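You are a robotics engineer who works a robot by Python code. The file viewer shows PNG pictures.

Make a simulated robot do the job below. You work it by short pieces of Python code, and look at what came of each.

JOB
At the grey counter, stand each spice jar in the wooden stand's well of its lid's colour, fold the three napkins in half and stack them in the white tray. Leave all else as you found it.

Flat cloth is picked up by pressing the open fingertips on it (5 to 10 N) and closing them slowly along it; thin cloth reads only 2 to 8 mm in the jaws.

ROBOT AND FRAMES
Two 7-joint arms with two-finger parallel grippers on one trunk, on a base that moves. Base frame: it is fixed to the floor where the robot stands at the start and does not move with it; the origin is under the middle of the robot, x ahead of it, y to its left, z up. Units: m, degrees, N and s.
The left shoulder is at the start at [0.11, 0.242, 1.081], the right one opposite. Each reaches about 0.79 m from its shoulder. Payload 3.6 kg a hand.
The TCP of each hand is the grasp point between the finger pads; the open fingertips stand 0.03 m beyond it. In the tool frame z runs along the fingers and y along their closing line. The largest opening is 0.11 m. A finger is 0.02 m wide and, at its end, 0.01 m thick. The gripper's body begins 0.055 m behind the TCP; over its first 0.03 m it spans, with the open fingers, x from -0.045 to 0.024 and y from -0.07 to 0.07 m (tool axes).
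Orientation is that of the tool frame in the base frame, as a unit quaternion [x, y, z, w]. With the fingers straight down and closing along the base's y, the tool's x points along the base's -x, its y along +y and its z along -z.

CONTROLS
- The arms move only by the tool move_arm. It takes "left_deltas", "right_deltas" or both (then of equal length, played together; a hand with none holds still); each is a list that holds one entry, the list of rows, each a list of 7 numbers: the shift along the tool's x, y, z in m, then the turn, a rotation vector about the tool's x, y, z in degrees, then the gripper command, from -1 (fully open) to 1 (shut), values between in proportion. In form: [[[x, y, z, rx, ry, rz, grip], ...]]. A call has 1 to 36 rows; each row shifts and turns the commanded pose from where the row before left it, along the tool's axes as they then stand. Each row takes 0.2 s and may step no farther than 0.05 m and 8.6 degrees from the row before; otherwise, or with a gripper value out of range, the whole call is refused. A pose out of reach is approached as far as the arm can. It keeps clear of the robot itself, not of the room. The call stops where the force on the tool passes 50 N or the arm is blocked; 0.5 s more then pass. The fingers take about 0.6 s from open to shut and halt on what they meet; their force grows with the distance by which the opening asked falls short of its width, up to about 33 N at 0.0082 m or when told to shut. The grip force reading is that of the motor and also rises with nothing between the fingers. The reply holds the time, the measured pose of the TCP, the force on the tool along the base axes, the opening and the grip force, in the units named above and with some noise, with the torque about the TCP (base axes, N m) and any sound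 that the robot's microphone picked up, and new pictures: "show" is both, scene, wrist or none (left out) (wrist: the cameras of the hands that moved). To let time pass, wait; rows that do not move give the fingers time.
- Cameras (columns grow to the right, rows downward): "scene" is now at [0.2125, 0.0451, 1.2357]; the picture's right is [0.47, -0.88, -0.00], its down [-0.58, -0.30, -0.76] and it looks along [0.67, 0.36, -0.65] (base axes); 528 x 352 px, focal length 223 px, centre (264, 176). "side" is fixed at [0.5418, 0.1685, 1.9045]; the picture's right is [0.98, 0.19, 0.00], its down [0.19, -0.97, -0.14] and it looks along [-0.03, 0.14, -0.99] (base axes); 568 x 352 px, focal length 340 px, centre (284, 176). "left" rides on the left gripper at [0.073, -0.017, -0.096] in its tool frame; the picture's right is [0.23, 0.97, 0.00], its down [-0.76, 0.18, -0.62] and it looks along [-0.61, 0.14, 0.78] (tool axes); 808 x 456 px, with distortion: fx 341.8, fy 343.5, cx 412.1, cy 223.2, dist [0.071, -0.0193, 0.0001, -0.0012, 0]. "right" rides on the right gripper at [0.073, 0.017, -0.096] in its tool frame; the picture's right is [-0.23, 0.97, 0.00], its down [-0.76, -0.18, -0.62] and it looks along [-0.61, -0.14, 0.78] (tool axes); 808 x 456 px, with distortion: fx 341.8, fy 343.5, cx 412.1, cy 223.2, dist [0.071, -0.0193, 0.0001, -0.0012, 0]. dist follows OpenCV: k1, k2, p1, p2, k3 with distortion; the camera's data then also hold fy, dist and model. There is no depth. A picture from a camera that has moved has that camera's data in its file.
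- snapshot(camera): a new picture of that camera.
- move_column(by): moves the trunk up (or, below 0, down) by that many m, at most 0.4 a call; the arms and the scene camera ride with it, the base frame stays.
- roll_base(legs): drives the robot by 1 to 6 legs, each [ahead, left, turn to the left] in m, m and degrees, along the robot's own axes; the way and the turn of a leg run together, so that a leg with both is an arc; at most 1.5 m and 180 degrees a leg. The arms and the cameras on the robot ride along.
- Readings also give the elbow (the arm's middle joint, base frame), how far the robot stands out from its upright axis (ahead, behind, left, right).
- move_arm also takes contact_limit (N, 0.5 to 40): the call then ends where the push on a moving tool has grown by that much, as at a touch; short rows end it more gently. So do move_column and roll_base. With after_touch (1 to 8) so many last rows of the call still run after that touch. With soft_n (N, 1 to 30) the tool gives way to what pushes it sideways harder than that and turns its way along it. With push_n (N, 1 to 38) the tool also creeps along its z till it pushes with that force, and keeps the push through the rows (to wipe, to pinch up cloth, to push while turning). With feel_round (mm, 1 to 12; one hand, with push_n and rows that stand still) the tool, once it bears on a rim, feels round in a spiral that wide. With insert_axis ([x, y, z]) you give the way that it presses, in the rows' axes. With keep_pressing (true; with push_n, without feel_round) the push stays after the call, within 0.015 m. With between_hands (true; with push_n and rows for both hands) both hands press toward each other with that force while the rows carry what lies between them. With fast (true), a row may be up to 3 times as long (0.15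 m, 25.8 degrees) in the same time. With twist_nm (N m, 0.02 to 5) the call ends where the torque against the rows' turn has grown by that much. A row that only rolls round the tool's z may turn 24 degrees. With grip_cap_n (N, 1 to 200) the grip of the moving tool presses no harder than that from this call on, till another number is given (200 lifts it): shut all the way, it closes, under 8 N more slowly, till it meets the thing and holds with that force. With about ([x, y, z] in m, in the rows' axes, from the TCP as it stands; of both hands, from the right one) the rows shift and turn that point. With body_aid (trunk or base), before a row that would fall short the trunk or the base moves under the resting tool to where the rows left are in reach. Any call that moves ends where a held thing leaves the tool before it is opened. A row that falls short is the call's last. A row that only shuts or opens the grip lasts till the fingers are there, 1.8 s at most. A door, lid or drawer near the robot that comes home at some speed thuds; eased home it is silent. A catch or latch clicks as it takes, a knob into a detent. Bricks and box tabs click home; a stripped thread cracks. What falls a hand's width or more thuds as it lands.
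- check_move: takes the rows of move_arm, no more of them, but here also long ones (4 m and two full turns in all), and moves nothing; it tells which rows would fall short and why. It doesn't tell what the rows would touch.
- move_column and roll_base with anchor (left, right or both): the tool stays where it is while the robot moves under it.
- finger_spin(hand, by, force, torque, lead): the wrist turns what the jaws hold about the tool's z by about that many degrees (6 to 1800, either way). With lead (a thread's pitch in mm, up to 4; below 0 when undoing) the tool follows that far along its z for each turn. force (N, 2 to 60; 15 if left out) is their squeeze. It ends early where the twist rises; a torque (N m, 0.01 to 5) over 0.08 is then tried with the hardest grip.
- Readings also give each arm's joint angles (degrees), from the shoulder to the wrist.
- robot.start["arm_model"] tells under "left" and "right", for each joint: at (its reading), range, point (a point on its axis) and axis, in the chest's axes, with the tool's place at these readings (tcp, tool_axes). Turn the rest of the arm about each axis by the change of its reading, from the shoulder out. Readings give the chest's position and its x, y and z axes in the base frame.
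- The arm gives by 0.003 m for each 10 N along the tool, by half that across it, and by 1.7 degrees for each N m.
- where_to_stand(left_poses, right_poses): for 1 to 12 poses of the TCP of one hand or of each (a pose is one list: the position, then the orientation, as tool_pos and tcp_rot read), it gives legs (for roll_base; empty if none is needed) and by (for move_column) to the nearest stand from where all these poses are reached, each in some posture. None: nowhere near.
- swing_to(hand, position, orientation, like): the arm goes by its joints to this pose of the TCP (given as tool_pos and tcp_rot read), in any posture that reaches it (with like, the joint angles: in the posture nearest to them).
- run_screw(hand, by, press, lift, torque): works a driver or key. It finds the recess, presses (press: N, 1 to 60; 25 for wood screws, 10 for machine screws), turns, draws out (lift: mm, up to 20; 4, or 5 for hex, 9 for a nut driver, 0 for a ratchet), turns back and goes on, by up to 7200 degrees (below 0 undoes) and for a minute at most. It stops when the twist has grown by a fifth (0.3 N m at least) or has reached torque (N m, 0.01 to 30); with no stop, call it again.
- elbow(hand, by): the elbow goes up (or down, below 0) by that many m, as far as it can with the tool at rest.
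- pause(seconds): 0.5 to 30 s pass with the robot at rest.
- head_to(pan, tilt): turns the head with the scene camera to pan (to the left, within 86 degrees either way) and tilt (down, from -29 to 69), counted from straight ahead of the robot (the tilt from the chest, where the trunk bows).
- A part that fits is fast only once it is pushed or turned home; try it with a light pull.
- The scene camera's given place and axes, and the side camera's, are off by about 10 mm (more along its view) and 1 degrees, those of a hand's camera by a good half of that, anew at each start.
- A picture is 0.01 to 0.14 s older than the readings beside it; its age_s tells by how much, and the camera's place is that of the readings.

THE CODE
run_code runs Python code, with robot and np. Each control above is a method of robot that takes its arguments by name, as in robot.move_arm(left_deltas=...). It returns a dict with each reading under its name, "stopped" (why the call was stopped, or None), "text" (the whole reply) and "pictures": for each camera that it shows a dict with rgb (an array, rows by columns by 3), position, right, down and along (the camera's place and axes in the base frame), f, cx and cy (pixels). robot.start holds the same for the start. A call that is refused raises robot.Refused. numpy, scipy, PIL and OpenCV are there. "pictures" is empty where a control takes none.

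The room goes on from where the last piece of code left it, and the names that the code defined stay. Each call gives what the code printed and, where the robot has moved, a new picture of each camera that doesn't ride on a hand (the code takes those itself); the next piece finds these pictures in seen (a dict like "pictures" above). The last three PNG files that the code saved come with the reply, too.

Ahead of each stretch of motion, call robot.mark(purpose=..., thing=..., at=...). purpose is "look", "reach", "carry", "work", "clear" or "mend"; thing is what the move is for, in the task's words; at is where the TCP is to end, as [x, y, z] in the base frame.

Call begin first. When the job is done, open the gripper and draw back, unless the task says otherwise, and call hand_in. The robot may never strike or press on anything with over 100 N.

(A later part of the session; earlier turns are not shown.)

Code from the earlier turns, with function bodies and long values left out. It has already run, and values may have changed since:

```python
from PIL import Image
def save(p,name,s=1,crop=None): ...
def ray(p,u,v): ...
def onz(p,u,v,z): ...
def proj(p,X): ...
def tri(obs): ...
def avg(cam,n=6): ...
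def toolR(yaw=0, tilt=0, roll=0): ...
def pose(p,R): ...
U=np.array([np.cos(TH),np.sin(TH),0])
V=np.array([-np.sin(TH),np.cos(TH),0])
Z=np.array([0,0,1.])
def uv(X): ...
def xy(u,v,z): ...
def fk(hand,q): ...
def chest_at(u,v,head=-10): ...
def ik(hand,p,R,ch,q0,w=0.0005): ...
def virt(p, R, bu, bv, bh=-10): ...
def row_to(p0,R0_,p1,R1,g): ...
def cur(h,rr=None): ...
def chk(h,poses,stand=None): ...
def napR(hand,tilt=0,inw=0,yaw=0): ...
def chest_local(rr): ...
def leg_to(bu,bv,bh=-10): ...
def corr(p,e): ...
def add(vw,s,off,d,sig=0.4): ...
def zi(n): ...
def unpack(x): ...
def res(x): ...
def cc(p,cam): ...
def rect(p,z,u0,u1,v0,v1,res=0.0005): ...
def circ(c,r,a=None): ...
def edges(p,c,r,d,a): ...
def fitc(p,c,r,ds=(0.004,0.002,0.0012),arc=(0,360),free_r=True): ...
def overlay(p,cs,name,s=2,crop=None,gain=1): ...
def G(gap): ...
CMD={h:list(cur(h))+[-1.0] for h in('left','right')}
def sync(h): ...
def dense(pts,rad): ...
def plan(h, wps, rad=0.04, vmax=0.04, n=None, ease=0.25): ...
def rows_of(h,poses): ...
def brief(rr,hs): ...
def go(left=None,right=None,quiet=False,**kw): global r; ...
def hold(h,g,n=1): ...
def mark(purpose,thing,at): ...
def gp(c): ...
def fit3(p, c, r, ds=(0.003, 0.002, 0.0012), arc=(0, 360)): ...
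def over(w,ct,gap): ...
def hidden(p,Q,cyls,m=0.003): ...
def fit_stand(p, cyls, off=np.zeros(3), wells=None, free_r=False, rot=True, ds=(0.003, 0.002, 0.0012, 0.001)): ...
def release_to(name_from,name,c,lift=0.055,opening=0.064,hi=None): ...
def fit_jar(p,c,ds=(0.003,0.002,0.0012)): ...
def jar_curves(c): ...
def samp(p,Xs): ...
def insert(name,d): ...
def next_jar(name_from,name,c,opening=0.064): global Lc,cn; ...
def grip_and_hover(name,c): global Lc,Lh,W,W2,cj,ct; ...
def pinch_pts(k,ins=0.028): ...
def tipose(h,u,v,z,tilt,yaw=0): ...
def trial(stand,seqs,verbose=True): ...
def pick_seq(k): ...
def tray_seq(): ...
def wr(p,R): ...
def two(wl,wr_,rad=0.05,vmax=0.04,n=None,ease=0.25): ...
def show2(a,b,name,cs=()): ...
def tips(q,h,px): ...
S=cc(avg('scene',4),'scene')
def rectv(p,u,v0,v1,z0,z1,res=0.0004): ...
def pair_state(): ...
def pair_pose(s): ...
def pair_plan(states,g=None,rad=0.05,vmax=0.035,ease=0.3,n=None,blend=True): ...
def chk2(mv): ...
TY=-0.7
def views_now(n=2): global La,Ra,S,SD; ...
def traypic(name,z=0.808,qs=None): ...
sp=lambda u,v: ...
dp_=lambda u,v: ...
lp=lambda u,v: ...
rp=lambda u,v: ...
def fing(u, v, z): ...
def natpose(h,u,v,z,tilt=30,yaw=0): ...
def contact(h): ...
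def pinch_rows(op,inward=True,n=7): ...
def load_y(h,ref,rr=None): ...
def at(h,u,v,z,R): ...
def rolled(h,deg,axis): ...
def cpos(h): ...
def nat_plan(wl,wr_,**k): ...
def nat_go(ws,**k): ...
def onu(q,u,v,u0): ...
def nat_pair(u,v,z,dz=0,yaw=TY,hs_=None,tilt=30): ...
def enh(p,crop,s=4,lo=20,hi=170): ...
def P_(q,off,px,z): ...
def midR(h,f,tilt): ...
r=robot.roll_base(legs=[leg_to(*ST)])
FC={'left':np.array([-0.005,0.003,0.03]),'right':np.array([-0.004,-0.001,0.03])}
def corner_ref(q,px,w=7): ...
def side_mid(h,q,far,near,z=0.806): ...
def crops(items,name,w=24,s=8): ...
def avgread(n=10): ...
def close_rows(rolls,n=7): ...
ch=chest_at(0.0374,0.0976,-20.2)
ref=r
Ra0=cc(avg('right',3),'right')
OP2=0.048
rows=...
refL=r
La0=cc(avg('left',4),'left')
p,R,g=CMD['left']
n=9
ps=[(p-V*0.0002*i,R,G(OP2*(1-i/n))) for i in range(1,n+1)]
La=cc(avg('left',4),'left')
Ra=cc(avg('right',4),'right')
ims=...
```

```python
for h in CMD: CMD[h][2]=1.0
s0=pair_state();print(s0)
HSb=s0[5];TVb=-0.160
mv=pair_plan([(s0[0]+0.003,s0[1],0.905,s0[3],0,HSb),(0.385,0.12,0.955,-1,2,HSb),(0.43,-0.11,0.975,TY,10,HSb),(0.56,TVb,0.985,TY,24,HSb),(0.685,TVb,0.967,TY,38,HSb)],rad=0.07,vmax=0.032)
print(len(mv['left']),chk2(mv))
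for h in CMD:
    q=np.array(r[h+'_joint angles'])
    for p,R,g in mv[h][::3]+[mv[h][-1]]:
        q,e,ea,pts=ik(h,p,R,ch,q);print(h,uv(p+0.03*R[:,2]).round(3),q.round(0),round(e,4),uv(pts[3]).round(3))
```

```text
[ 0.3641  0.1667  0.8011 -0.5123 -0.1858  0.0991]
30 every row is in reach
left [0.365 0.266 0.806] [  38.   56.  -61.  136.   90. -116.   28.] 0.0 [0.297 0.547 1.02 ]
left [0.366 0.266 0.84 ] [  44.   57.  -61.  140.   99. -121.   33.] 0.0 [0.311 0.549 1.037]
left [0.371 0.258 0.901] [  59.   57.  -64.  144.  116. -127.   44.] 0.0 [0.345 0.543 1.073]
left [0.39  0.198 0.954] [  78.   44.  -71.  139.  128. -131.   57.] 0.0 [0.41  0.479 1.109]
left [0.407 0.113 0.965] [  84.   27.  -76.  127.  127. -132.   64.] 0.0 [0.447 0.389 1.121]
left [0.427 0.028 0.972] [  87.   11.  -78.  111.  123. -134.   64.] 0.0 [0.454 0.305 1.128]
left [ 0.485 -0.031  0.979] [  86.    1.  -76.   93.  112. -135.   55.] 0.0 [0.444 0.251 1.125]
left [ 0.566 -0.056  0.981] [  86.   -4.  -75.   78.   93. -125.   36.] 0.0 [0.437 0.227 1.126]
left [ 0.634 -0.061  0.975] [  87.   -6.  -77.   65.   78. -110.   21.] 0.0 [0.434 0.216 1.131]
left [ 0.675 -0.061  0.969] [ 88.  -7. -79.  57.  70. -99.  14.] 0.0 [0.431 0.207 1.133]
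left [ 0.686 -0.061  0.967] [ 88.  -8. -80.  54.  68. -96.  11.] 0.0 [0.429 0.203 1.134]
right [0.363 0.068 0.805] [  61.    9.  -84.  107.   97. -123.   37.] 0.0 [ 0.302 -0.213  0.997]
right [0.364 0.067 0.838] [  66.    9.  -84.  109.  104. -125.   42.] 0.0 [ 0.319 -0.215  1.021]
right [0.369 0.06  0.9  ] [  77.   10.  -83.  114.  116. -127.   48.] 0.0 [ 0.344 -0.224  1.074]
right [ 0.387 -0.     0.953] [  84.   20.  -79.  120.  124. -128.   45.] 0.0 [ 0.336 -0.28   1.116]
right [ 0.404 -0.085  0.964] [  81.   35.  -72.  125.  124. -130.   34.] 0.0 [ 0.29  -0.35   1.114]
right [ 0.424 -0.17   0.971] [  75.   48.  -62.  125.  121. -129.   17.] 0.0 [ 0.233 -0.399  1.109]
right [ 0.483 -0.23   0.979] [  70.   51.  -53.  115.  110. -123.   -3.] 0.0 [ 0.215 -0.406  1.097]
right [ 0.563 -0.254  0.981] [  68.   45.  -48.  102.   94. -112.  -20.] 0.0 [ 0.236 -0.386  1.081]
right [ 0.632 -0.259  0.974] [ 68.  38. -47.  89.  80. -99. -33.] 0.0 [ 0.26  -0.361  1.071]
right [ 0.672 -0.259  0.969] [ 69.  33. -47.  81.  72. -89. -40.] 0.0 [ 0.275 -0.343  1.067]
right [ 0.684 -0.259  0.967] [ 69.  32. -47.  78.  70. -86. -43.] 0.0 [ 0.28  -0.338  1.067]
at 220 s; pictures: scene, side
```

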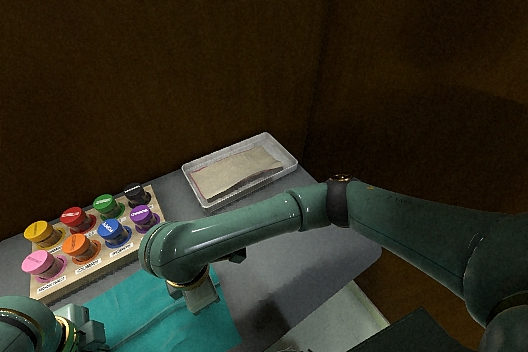

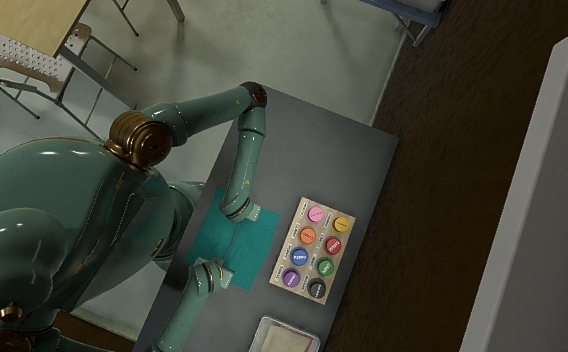

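```python
HSb=s0[5]-0.001
mv=pair_plan([(s0[0]+0.003,s0[1],0.905,s0[3],0,HSb),(0.385,0.12,0.955,-1,2,HSb),(0.43,-0.11,0.975,TY,10,HSb),(0.56,TVb,0.985,TY,24,HSb),(0.685,TVb,0.967,TY,38,HSb)],rad=0.07,vmax=0.032)
mark('carry','teal napkin',tipose('left',0.585,TVb+HSb,0.84,42)[0])
go(**mv)
for h in CMD: sync(h)
print(pair_state())
views_now(4)
show2(La,Ra,'a.png')
save(S,'b.png',5,(150,90,350,230))
```

```text
t 226.9 stopped: None
  left uvz [ 0.6674 -0.0624  0.9871] err [-0.0004 -0.0007 -0.0035] 0.6 F [-0.1, 0.1, -0.1] gap 0.0019 gf 33.2 elb [0.426 0.2   1.112] q [82, -9, -71, 54, 61, -100, 9]
  right uvz [ 0.6666 -0.2574  0.9865] err [ 0.0013  0.0005 -0.0041] 0.6 F [-0.1, 0.2, 0.6] gap 0.0019 gf 32.5 elb [ 0.283 -0.325  1.048] q [64, 29, -40, 79, 67, -90, -45]
  ! left joints allow a turn about the tool's z of: [180.0, -180.0]
  ! right joints allow a turn about the tool's z of: [270.0, -130.0]
[ 0.6853 -0.16    0.963  -0.2049 37.5304  0.0973]
at 227 s; pictures: scene, side, a.png, b.png
```

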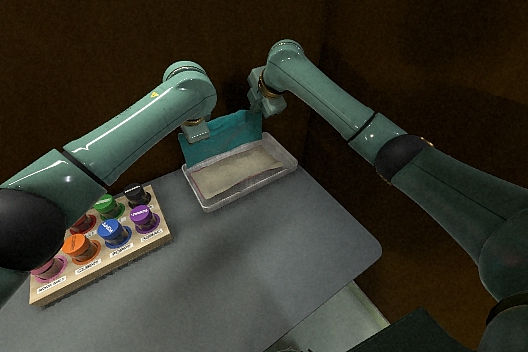

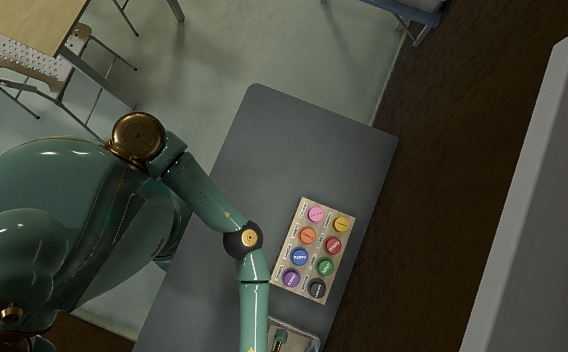

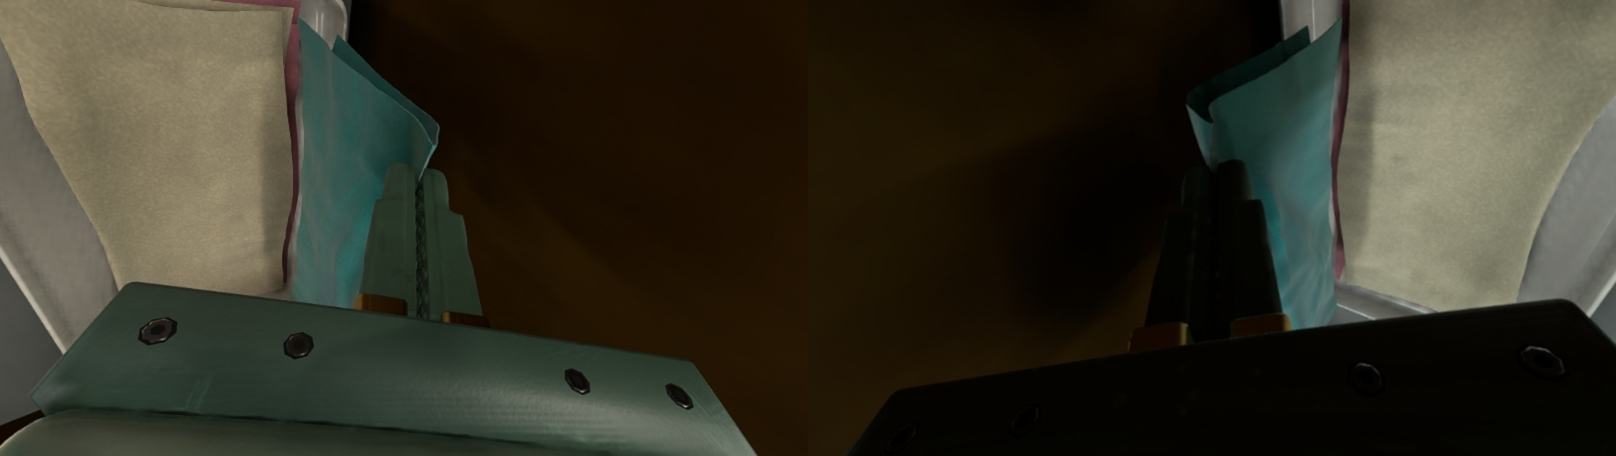

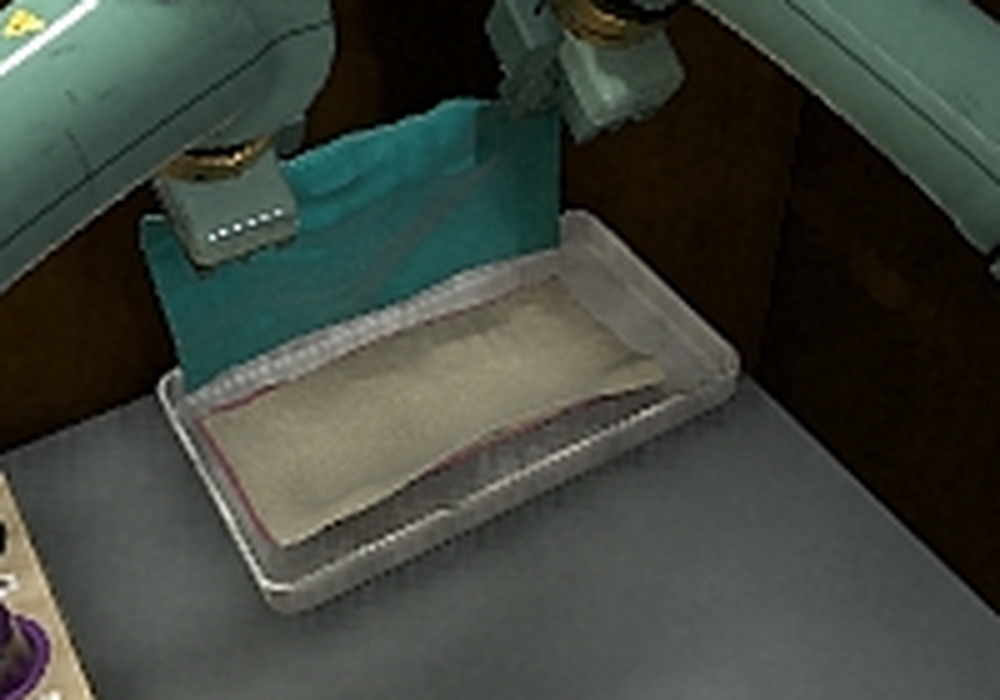

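```python
X,e=tri([(La,300,18),(S,187.2,168.6)]);print('near L',uv(X).round(4),e)
X,e=tri([(Ra,533,17),(S,262,139)]);print('near R',uv(X).round(4),e)
for z in(0.845,0.85,0.855):
    print(z,[uv(onz(q,*px,z)).round(3) for q,px in((La,(300,18)),(La,(337,35)),(La,(300,200)),(Ra,(533,17)),(Ra,(499,25)),(Ra,(523,200)))])
# beige fold corners
X,e=tri([(Ra,713,303),(S,150+283/5,90+548/5)]);print('beige fold L',uv(X).round(4),e)
X,e=tri([(La,122,290),(S,150+667/5,90+378/5)]);print('beige fold R',uv(X).round(4),e)
ims=[]
for z in(0.815,0.825):
    ims.append(np.hstack([rect(q,z,0.53,0.74,-0.31,-0.01,0.0006) for q in(La,Ra,S)]))
Image.fromarray(np.vstack(ims)).save('a.png')
```

```text
near L [ 0.6815 -0.0268  0.8598] [0.0057, 0.0057]
near R [ 0.6835 -0.2833  0.8459] [0.0019, 0.0019]
0.845 [array([ 0.69 , -0.036,  0.845]), array([ 0.713, -0.043,  0.845]), array([ 0.691, -0.162,  0.845]), array([ 0.682, -0.284,  0.845]), array([ 0.702, -0.283,  0.845]), array([ 0.692, -0.16 ,  0.845])]
0.85 [array([ 0.688, -0.035,  0.85 ]), array([ 0.71 , -0.041,  0.85 ]), array([ 0.689, -0.158,  0.85 ]), array([ 0.68 , -0.285,  0.85 ]), array([ 0.7  , -0.284,  0.85 ]), array([ 0.689, -0.164,  0.85 ])]
0.855 [array([ 0.685, -0.034,  0.855]), array([ 0.707, -0.04 ,  0.855]), array([ 0.686, -0.154,  0.855]), array([ 0.678, -0.286,  0.855]), array([ 0.697, -0.285,  0.855]), array([ 0.687, -0.168,  0.855])]
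beige fold L [ 0.5743 -0.0389  0.7997] [0.0173, 0.0173]
beige fold R [ 0.5723 -0.2842  0.7915] [0.0169, 0.0169]
at 227 s; pictures: a.png
```

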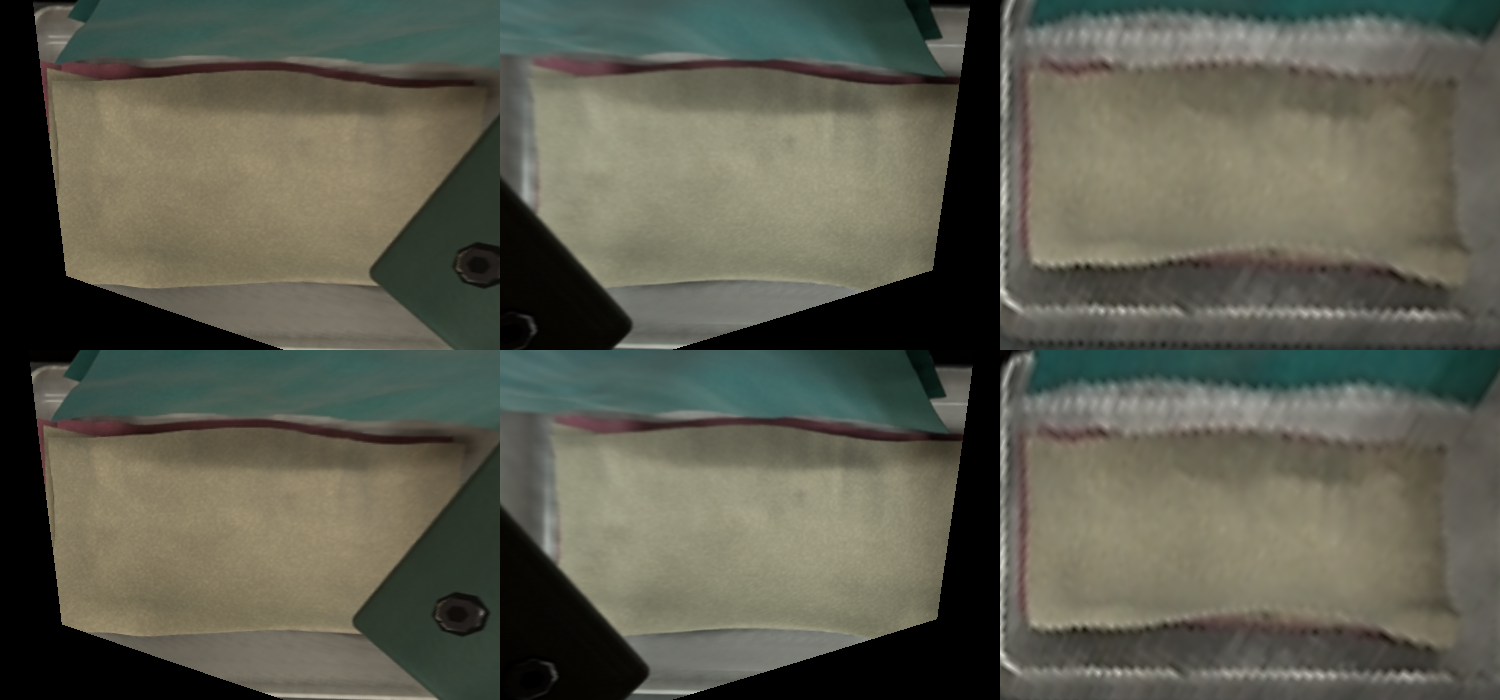

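```python
HSb=pair_state()[5];TVb=-0.160
st=[(0.701,0.945,38),(0.699,0.928,38),(0.669,0.916,39),(0.644,0.899,40),(0.620,0.876,41),(0.602,0.856,42),(0.590,0.841,43)]
mv=pair_plan([(u,TVb,z,TY,t,HSb) for u,z,t in st],rad=0.015,vmax=0.014,ease=0.15)
print(len(mv['left']),chk2(mv))
go(**mv)
views_now(4)
show2(La,Ra,'a.png')
traypic('b.png',0.82)
Image.fromarray(np.hstack([enh(La,(350,60,550,210),4,5,160),enh(Ra,(280,60,480,210),4,5,160)])).save('c.png')
```

```text
16 every row is in reach
t 230.6 stopped: None
  left uvz [ 0.571  -0.0625  0.863 ] err [ 0.0003 -0.0001  0.0001] 0.4 F [0.0, 0.0, 0.2] gap 0.0019 gf 32.6 elb [0.396 0.224 1.023] q [66, -6, -83, 72, 46, -104, 30]
  right uvz [ 0.5689 -0.2568  0.8629] err [ 0.0006  0.0003 -0.    ] 0.4 F [0.2, 0.3, 0.9] gap 0.0019 gf 32.8 elb [ 0.169 -0.358  0.978] q [37, 40, -38, 100, 48, -70, -40]
  ! left joints allow a turn about the tool's z of: [220.0, -150.0]
  ! right joints allow a turn about the tool's z of: [190.0, -200.0]
at 231 s; pictures: scene, side, a.png, b.png, c.png
```

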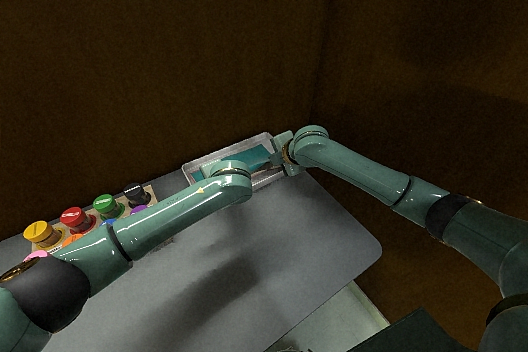

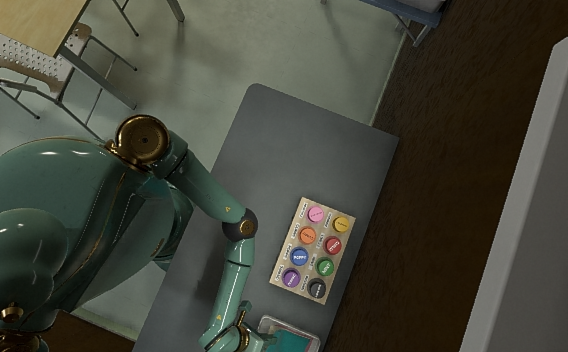

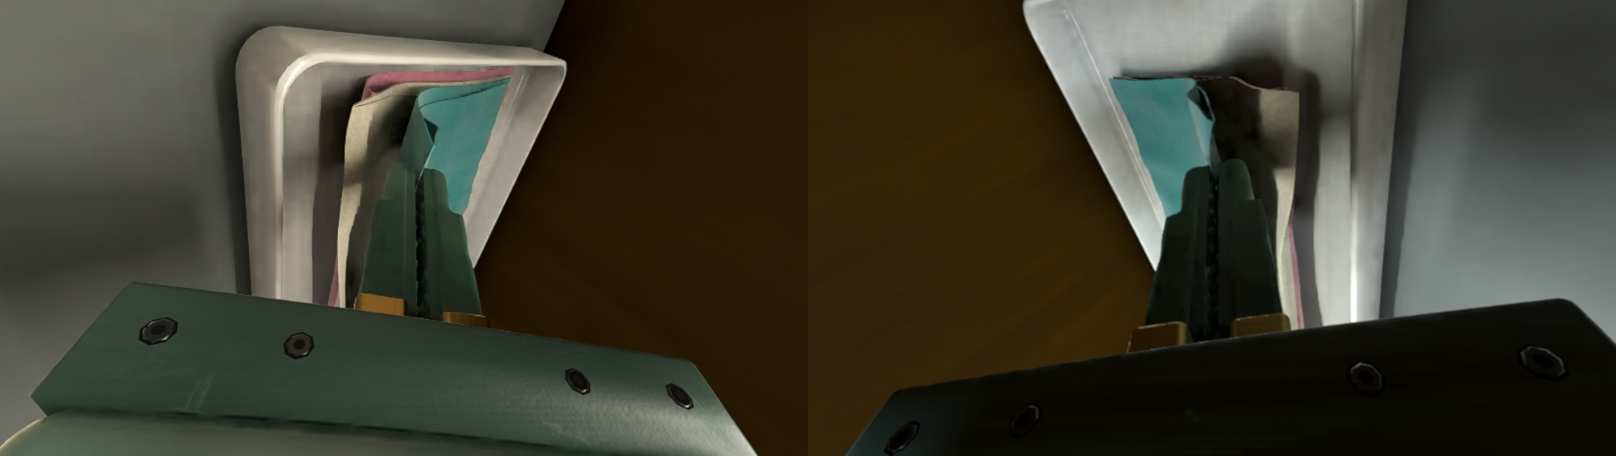

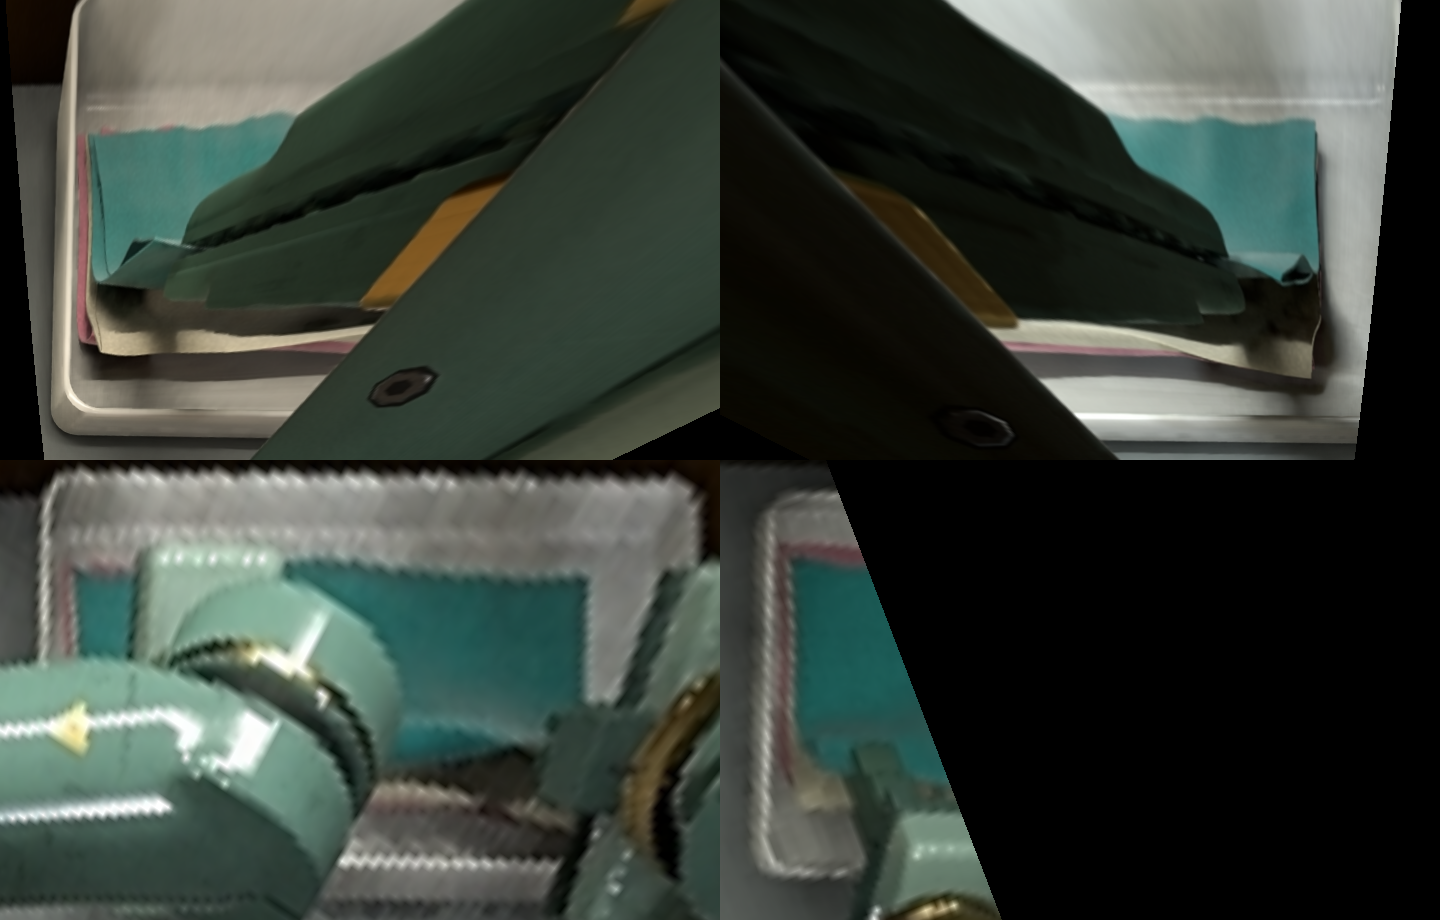

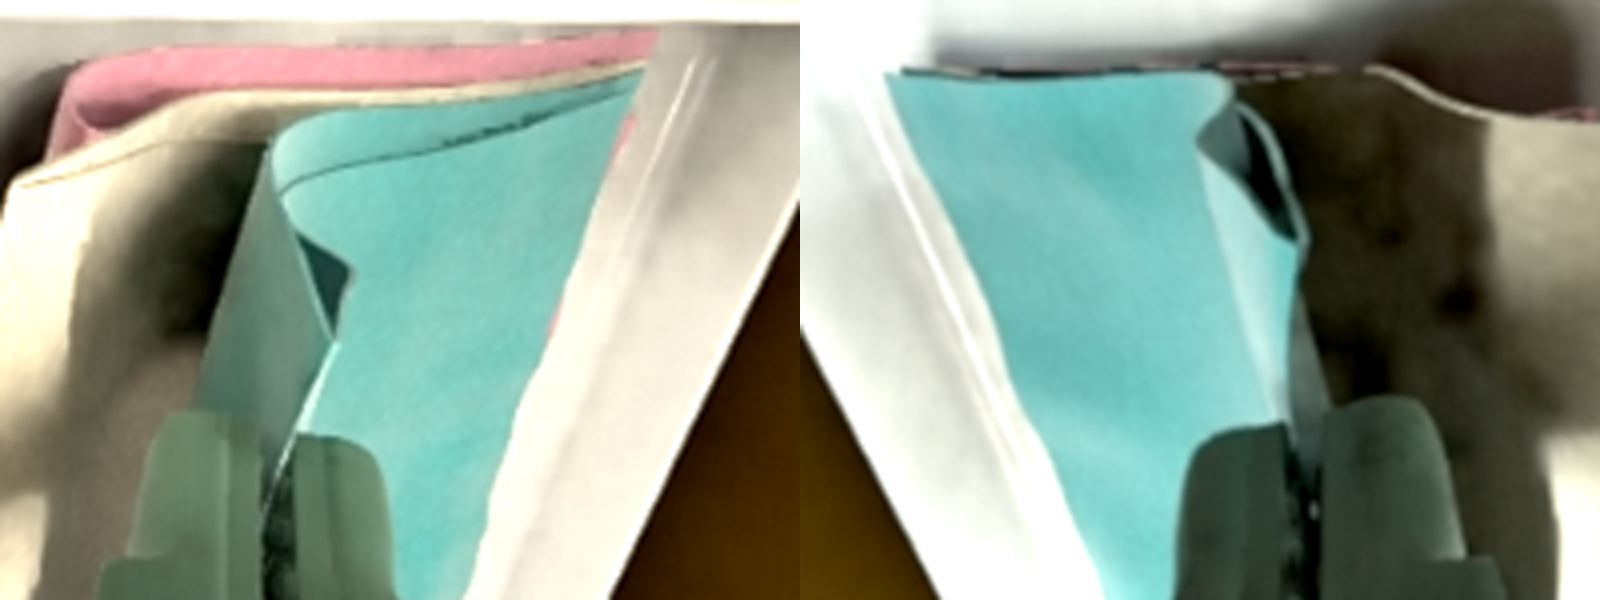

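```python
mark('clear','teal napkin',tipose('left',0.535,TVb+HSb,0.92,25)[0])
mv=pair_plan([(0.583,TVb,0.837,TY,44,HSb)],n=2)
for h in mv:
    p,R,g=mv[h][-1]
    mv[h]+= [(p+0.001*Z,R,G(0.010)),(p+0.003*Z-0.001*U,R,G(0.02)),(p+0.004*Z-0.002*U,R,G(0.02))]
C0={h:list(CMD[h]) for h in CMD}
for h in CMD: CMD[h]=list(mv[h][-1])
m2=pair_plan([(0.558,TVb,0.864,TY,42,HSb),(0.53,TVb,0.915,TY,27,HSb)],rad=0.02,vmax=0.025)
for h in CMD: CMD[h]=C0[h];mv[h]+=m2[h]
print(len(mv['left']),chk2(mv))
go(**mv)
views_now(4)
show2(La,Ra,'a.png')
traypic('b.png',0.82)
Image.fromarray(np.hstack([enh(La,(340,0,620,200),3,5,200),enh(Ra,(220,0,500,200),3,5,200)])).save('c.png')
```

```text
12 every row is in reach
t 233.6 stopped: None
  left uvz [ 0.518  -0.0625  0.9417] err [ 0.0005  0.     -0.    ] 0.5 F [0.1, 0.1, 0.0] gap 0.0201 gf 0.0 elb [0.395 0.214 1.028] q [65, -8, -66, 84, 73, -135, 38]
  right uvz [ 0.5149 -0.2569  0.9409] err [-0.0003  0.0003 -0.0008] 0.5 F [0.6, -0.1, 0.4] gap 0.0201 gf 0.1 elb [ 0.185 -0.39   1.028] q [48, 47, -38, 112, 80, -104, -24]
  ! left joints allow a turn about the tool's z of: [210.0, -120.0]
  ! right joints allow a turn about the tool's z of: [200.0, -150.0]
at 234 s; pictures: scene, side, a.png, b.png, c.png
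```

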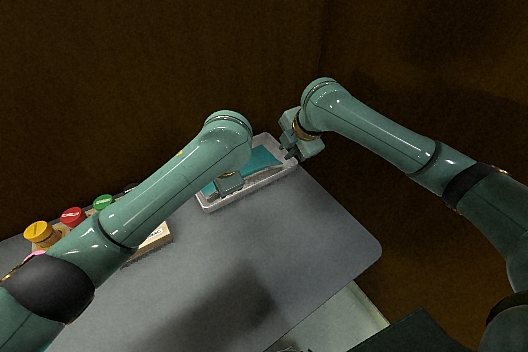

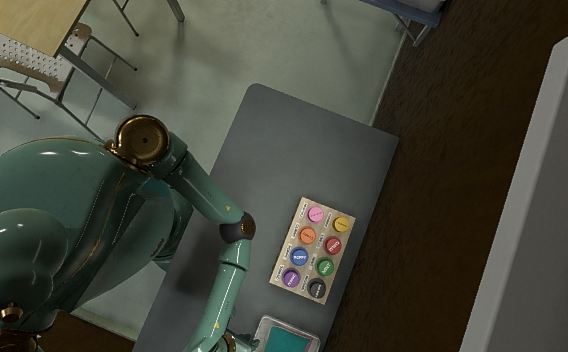

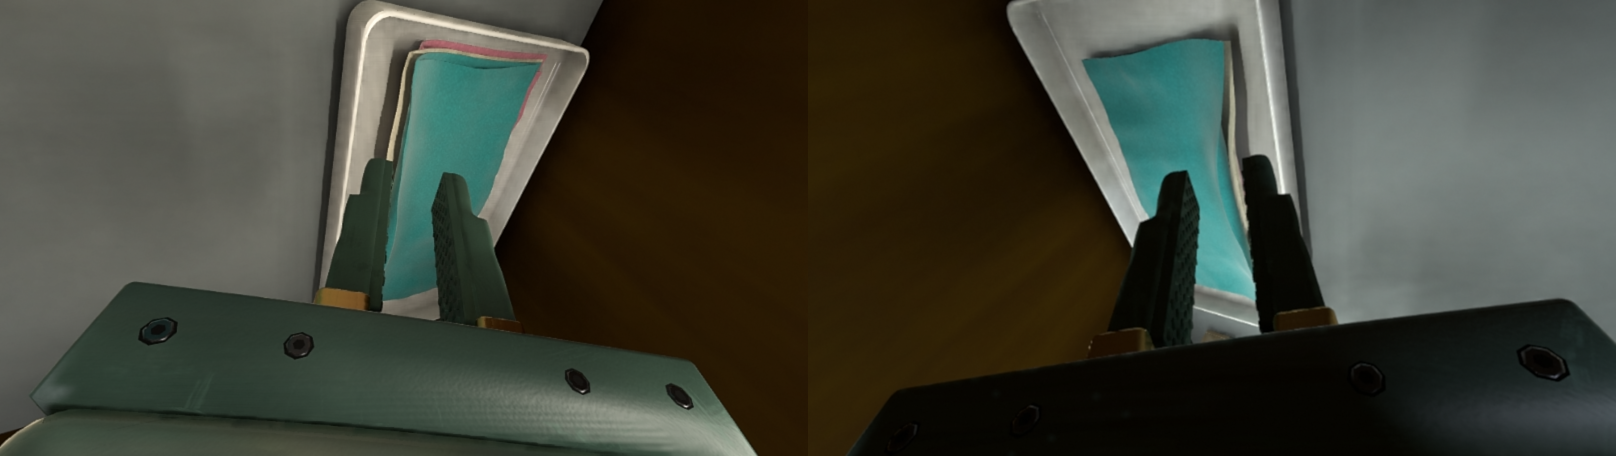

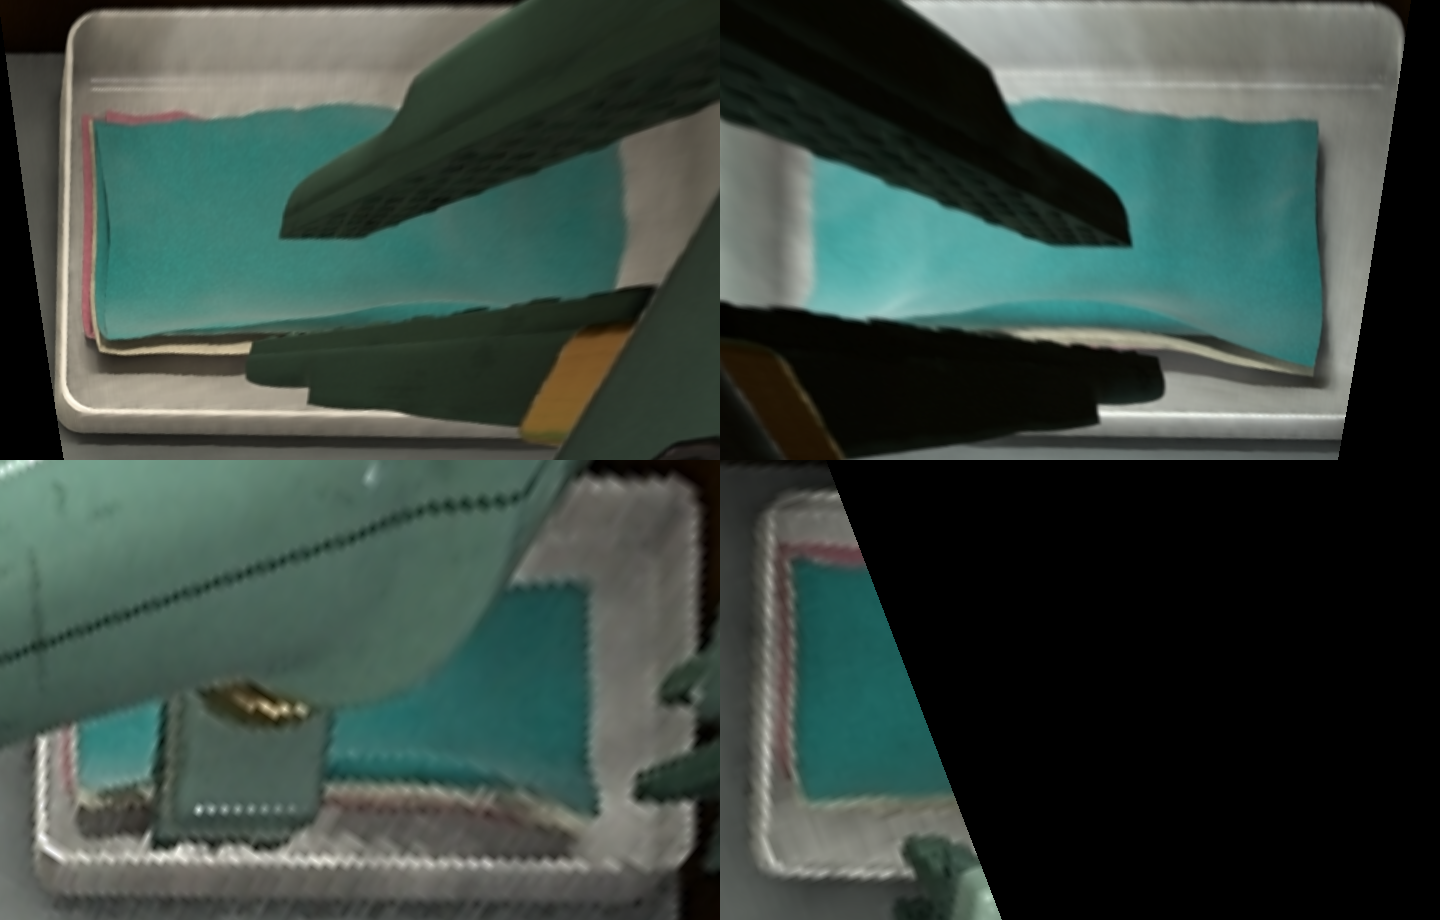

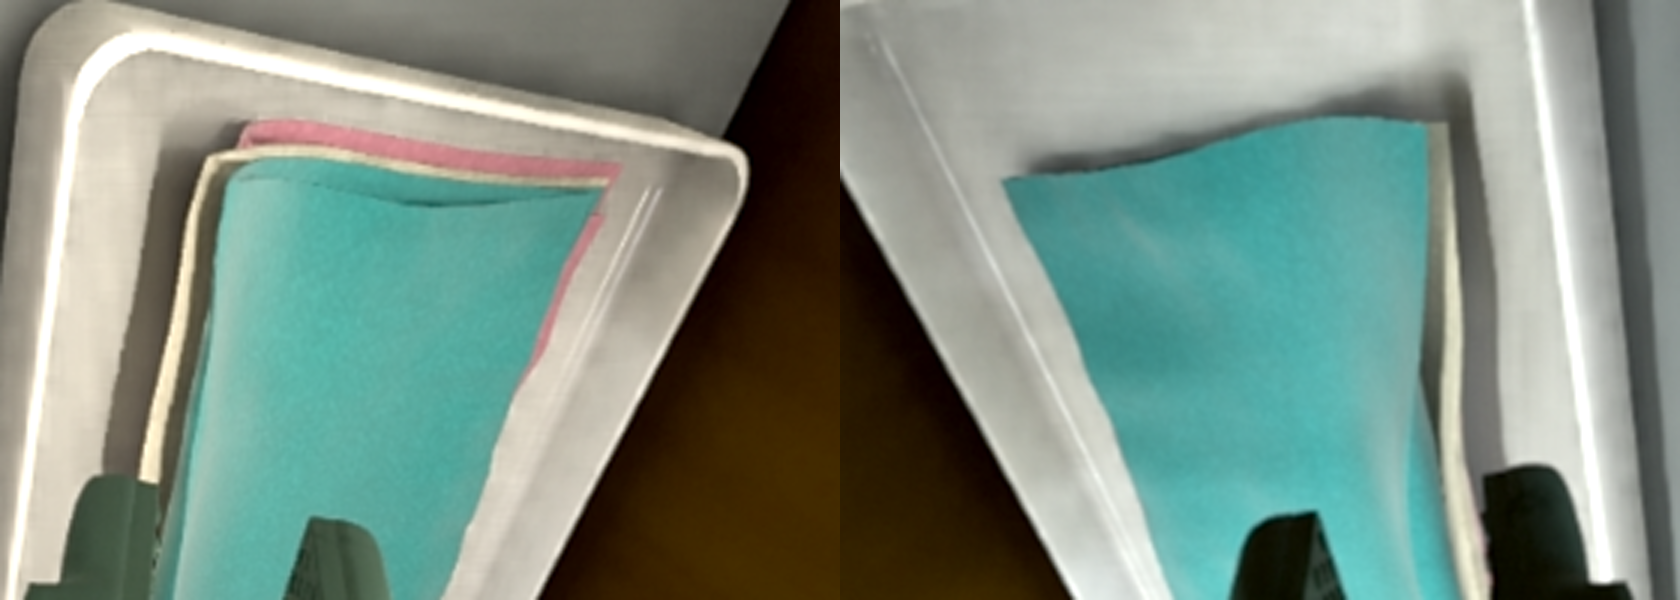

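```python
for h in CMD: sync(h)
def patpose(h,u,v,z,tilt=14,inw=10):
    R=napR(h,tilt,inw,TY);return xy(u,v,z)-R@np.array([FC[h][0],FC[h][1],0.03]),R
PV={'left':-0.128,'right':-0.212}
W_={h:[patpose(h,0.578,PV[h],0.885)+(1.0,),patpose(h,0.589,PV[h],0.85)+(1.0,),patpose(h,0.589,PV[h],0.824)+(1.0,)] for h in CMD}
mv=two(W_['left'],W_['right'],rad=0.02,vmax=0.025)
print(len(mv['left']),chk2(mv))
for h in CMD:
    q=np.array(r[h+'_joint angles'])
    for p,R,g in mv[h][::3]+[mv[h][-1]]:
        q,e,ea,pts=ik(h,p,R,ch,q);print(h,uv(p+0.03*R[:,2]).round(3),q.round(0),round(e,4),uv(pts[3]).round(3),uv(pts[5]).round(3))
print(robot.start['arm_model']['left']['range'])
ims=[np.hstack([rect(q,z,0.55,0.64,-0.31,-0.01,0.0005) for q in(La,Ra)]) for z in(0.825,0.835,0.845)]
Image.fromarray(np.vstack(ims)).save('a.png')
```

```text
8 every row is in reach
left [ 0.536 -0.068  0.912] [  66.   -8.  -65.   81.   72. -131.   34.] 0.0 [0.393 0.211 1.031] [ 0.439 -0.064  1.109]
left [ 0.569 -0.115  0.886] [  70.  -14.  -61.   57.   69. -106.   11.] 0.0 [0.392 0.18  1.058] [ 0.512 -0.08   1.096]
left [ 0.586 -0.123  0.83 ] [ 70. -19. -63.  40.  64. -89.  -3.] 0.0 [0.38  0.159 1.062] [ 0.534 -0.085  1.04 ]
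left [ 0.586 -0.123  0.822] [ 70. -19. -63.  38.  64. -87.  -4.] 0.0 [0.378 0.157 1.06 ] [ 0.534 -0.085  1.033]
right [ 0.534 -0.253  0.911] [  50.   45.  -39.  108.   82. -105.  -25.] 0.0 [ 0.191 -0.384  1.025] [ 0.437 -0.256  1.109]
right [ 0.572 -0.22   0.885] [  58.   33.  -41.   86.   93. -110.  -32.] 0.0 [ 0.249 -0.341  1.025] [ 0.517 -0.257  1.094]
right [ 0.588 -0.216  0.83 ] [  55.   29.  -42.   77.   85. -101.  -42.] 0.0 [ 0.255 -0.319  1.009] [ 0.535 -0.254  1.04 ]
right [ 0.588 -0.216  0.823] [  55.   29.  -42.   76.   84. -100.  -43.] 0.0 [ 0.254 -0.317  1.006] [ 0.535 -0.254  1.033]
[[-66.0, 170.0], [-23.0, 147.0], [-147.0, 147.0], [2.0, 144.0], [-164.0, 164.0], [-164.0, 164.0], [-172.0, 172.0]]
at 234 s; pictures: scene, side, a.png
```

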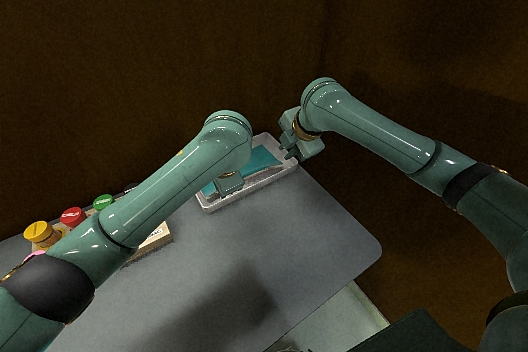

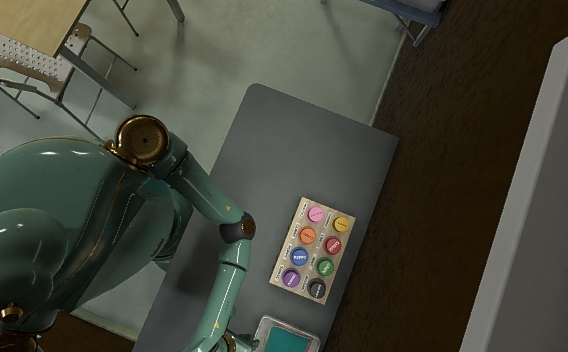

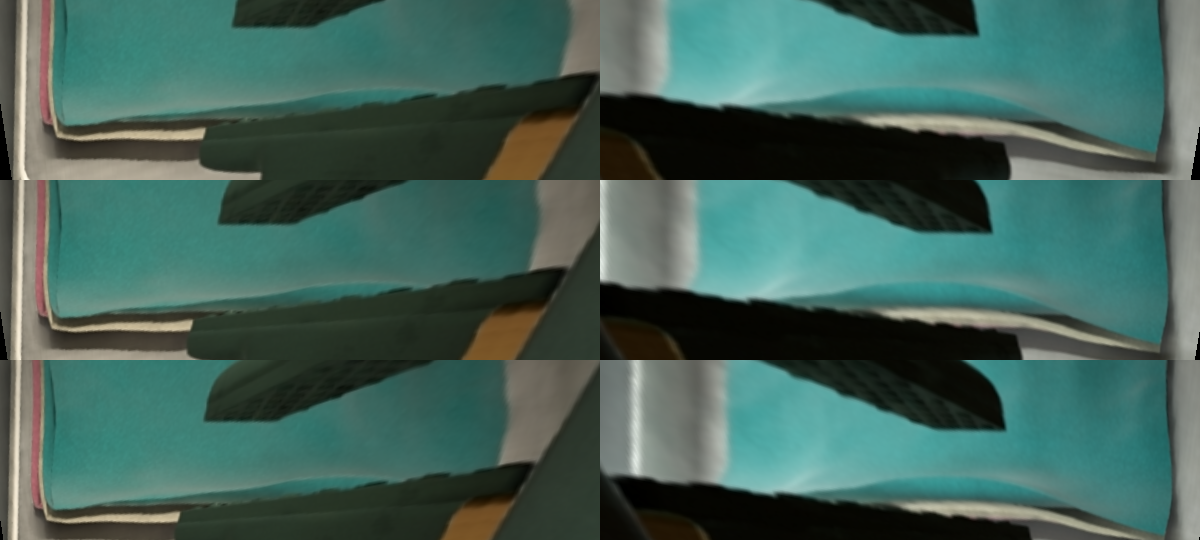

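```python
PV={'left':-0.130,'right':-0.207}
W_={h:[patpose(h,0.575,PV[h],0.885)+(1.0,),patpose(h,0.587,PV[h],0.855)+(1.0,),patpose(h,0.587,PV[h],0.822)+(1.0,)] for h in CMD}
mv=two(W_['left'],W_['right'],rad=0.02,vmax=0.02)
t_=chk2(mv);print(len(mv['left']),t_)
assert t_.startswith('every row')
mark('work','napkins (press the folds flat)',W_['left'][-1][0]-0.006*Z)
go(**mv)
if not r['stopped']:
    go(**{h:[(CMD[h][0]-0.002*Z,CMD[h][1],1.0)]*7 for h in CMD},push_n=5)
for h in CMD: p,R=cur(h);print(h,uv(p+R@FC[h]))
views_now(3)
show2(La,Ra,'a.png')
```

```text
10 every row is in reach
t 236.0 stopped: None
  left uvz [ 0.5762 -0.1202  0.8481] err [-0.0006 -0.0003 -0.0009] 0.3 F [0.3, 0.3, -0.1] gap 0.0 gf 25.2 elb [0.377 0.157 1.056] q [69, -19, -63, 39, 62, -88, -4]
  right uvz [ 0.5793 -0.2153  0.8499] err [0.0003 0.0009 0.0002] 0.3 F [0.6, -0.2, 0.3] gap 0.0 gf 25.3 elb [ 0.254 -0.32   1.006] q [54, 29, -43, 78, 84, -100, -41]
  ! left joints allow a turn about the tool's z of: [170.0, -180.0]
  ! right joints allow a turn about the tool's z of: [250.0, -130.0]
t 237.9 stopped: None
  left uvz [ 0.5778 -0.121   0.8409] err [ 0.001  -0.0012 -0.0061] 0.4 F [0.3, 0.6, 4.6] gap 0.0 gf 25.6 elb [0.375 0.151 1.059] q [69, -20, -63, 36, 61, -85, -6]
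  right uvz [ 0.5817 -0.2133  0.8391] err [ 0.0027  0.0028 -0.0086] 0.4 F [-0.2, 0.0, 5.8] gap 0.0 gf 25.5 elb [ 0.256 -0.314  1.002] q [54, 28, -43, 76, 82, -98, -43]
  ! left joints allow a turn about the tool's z of: [170.0, -180.0]
  ! right joints allow a turn about the tool's z of: [220.0, -130.0]
left [ 0.588  -0.1312  0.8139]
right [ 0.5897 -0.2043  0.8113]
at 238 s; pictures: scene, side, a.png
```

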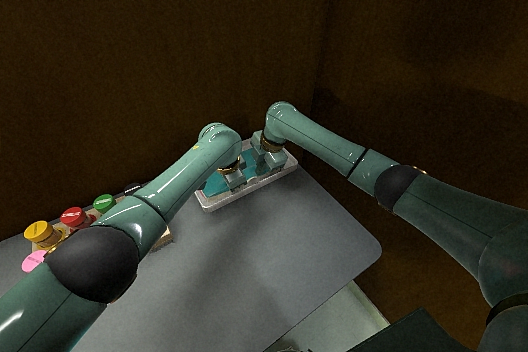

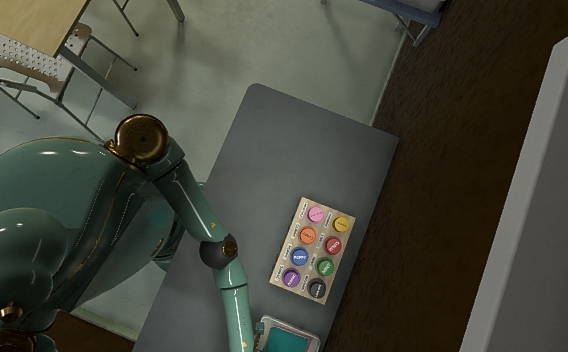

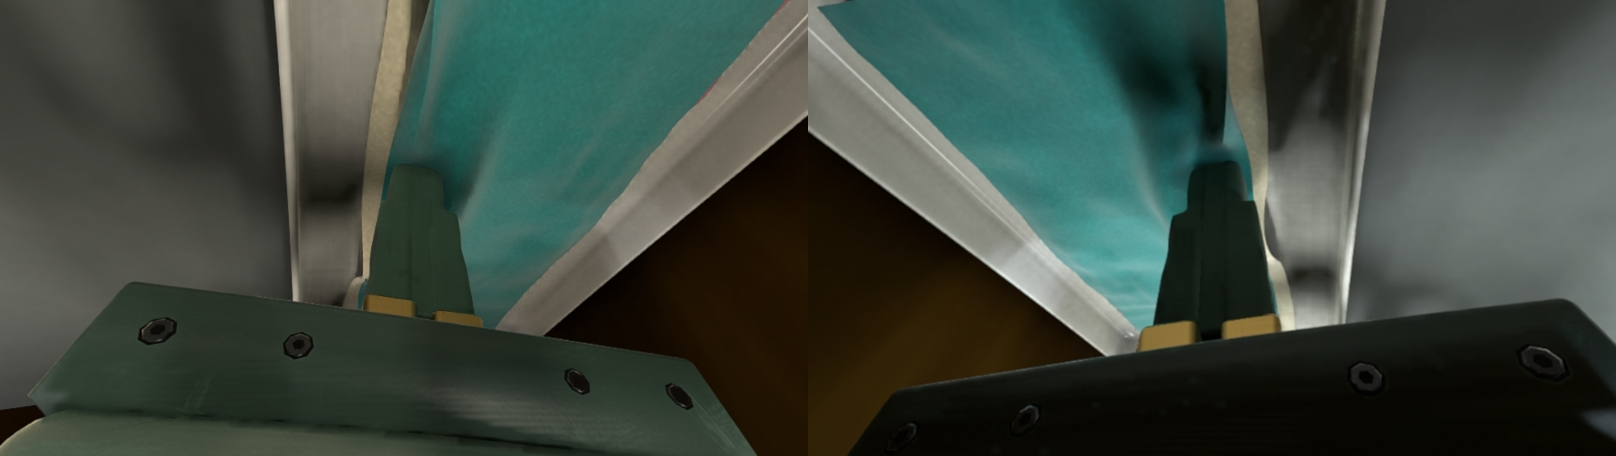

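```python
W_={}
for h,v1,v2 in(('left',-0.08,0.0),('right',-0.235,-0.25)):
    p,R,g=CMD[h]
    W_[h]=[(p+0.065*Z-0.005*U,R,1.0),patpose(h,0.49,v1,0.925,10,3)+(0.0,),patpose(h,0.35,v2,0.915,0,0)+(-1.0,)]
mv=two(W_['left'],W_['right'],rad=0.03,vmax=0.035)
t_=chk2(mv);print(len(mv['left']),t_)
for h in CMD:
    q=np.array(r[h+'_joint angles'])
    for p,R,g in mv[h][::4]+[mv[h][-1]]:
        q,e,ea,pts=ik(h,p,R,ch,q);print(h,uv(p+0.03*R[:,2]).round(3),round(g,2),q.round(0),round(e,4),uv(pts[3]).round(3))
assert t_.startswith('every row')
mark('clear','napkins',W_['left'][-1][0])
go(**mv)
views_now(6)
show2(La,Ra,'a.png')
traypic('b.png',0.82)
save(S,'c.png',4,(0,110,330,320))
```

```text
13 every row is in reach
left [ 0.584 -0.126  0.82 ] 1.0 [ 70. -20. -62.  37.  62. -86.  -5.] 0.0 [0.374 0.153 1.06 ]
left [ 0.533 -0.101  0.901] 0.5 [  71.  -11.  -64.   67.   81. -117.   23.] 0.0 [0.4   0.194 1.058]
left [ 0.423 -0.038  0.92 ] -0.46 [  81.    1.  -81.   96.  111. -125.   54.] 0.0 [0.436 0.252 1.094]
left [0.347 0.005 0.915] -1.0 [  82.    6.  -86.  112.  118. -122.   67.] 0.0 [0.443 0.276 1.1  ]
left [0.347 0.005 0.915] -1.0 [  82.    6.  -86.  112.  118. -122.   67.] 0.0 [0.443 0.276 1.1  ]
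right [ 0.588 -0.208  0.818] 1.0 [ 55.  28. -43.  76.  83. -99. -42.] 0.0 [ 0.255 -0.315  1.005]
right [ 0.542 -0.222  0.897] 0.56 [  60.   39.  -47.   94.   98. -113.  -24.] 0.0 [ 0.239 -0.363  1.043]
right [ 0.43  -0.245  0.92 ] -0.42 [  62.   56.  -53.  117.  113. -120.   -7.] 0.0 [ 0.179 -0.42   1.084]
right [ 0.349 -0.254  0.915] -1.0 [  59.   67.  -56.  129.  118. -120.   -2.] 0.0 [ 0.132 -0.443  1.106]
right [ 0.349 -0.254  0.915] -1.0 [  59.   67.  -56.  129.  118. -120.   -2.] 0.0 [ 0.132 -0.443  1.106]
t 240.9 stopped: None
  left uvz [0.3471 0.0038 0.9434] err [ 0.0005 -0.0012 -0.0016] 0.5 F [0.3, 0.3, -0.3] gap 0.1098 gf 0.0 elb [0.431 0.271 1.059] q [74, 4, -79, 112, 121, -136, 74]
  right uvz [ 0.3493 -0.2536  0.9437] err [ 0.0004  0.0004 -0.0013] 0.4 F [0.4, 0.1, 0.6] gap 0.11 gf 0.1 elb [ 0.132 -0.442  1.1  ] q [56, 67, -52, 130, 118, -122, -1]
  ! left joints allow a turn about the tool's z of: [260.0, -110.0]
  ! right joints allow a turn about the tool's z of: [180.0, -190.0]
at 241 s; pictures: scene, side, a.png, b.png, c.png
```

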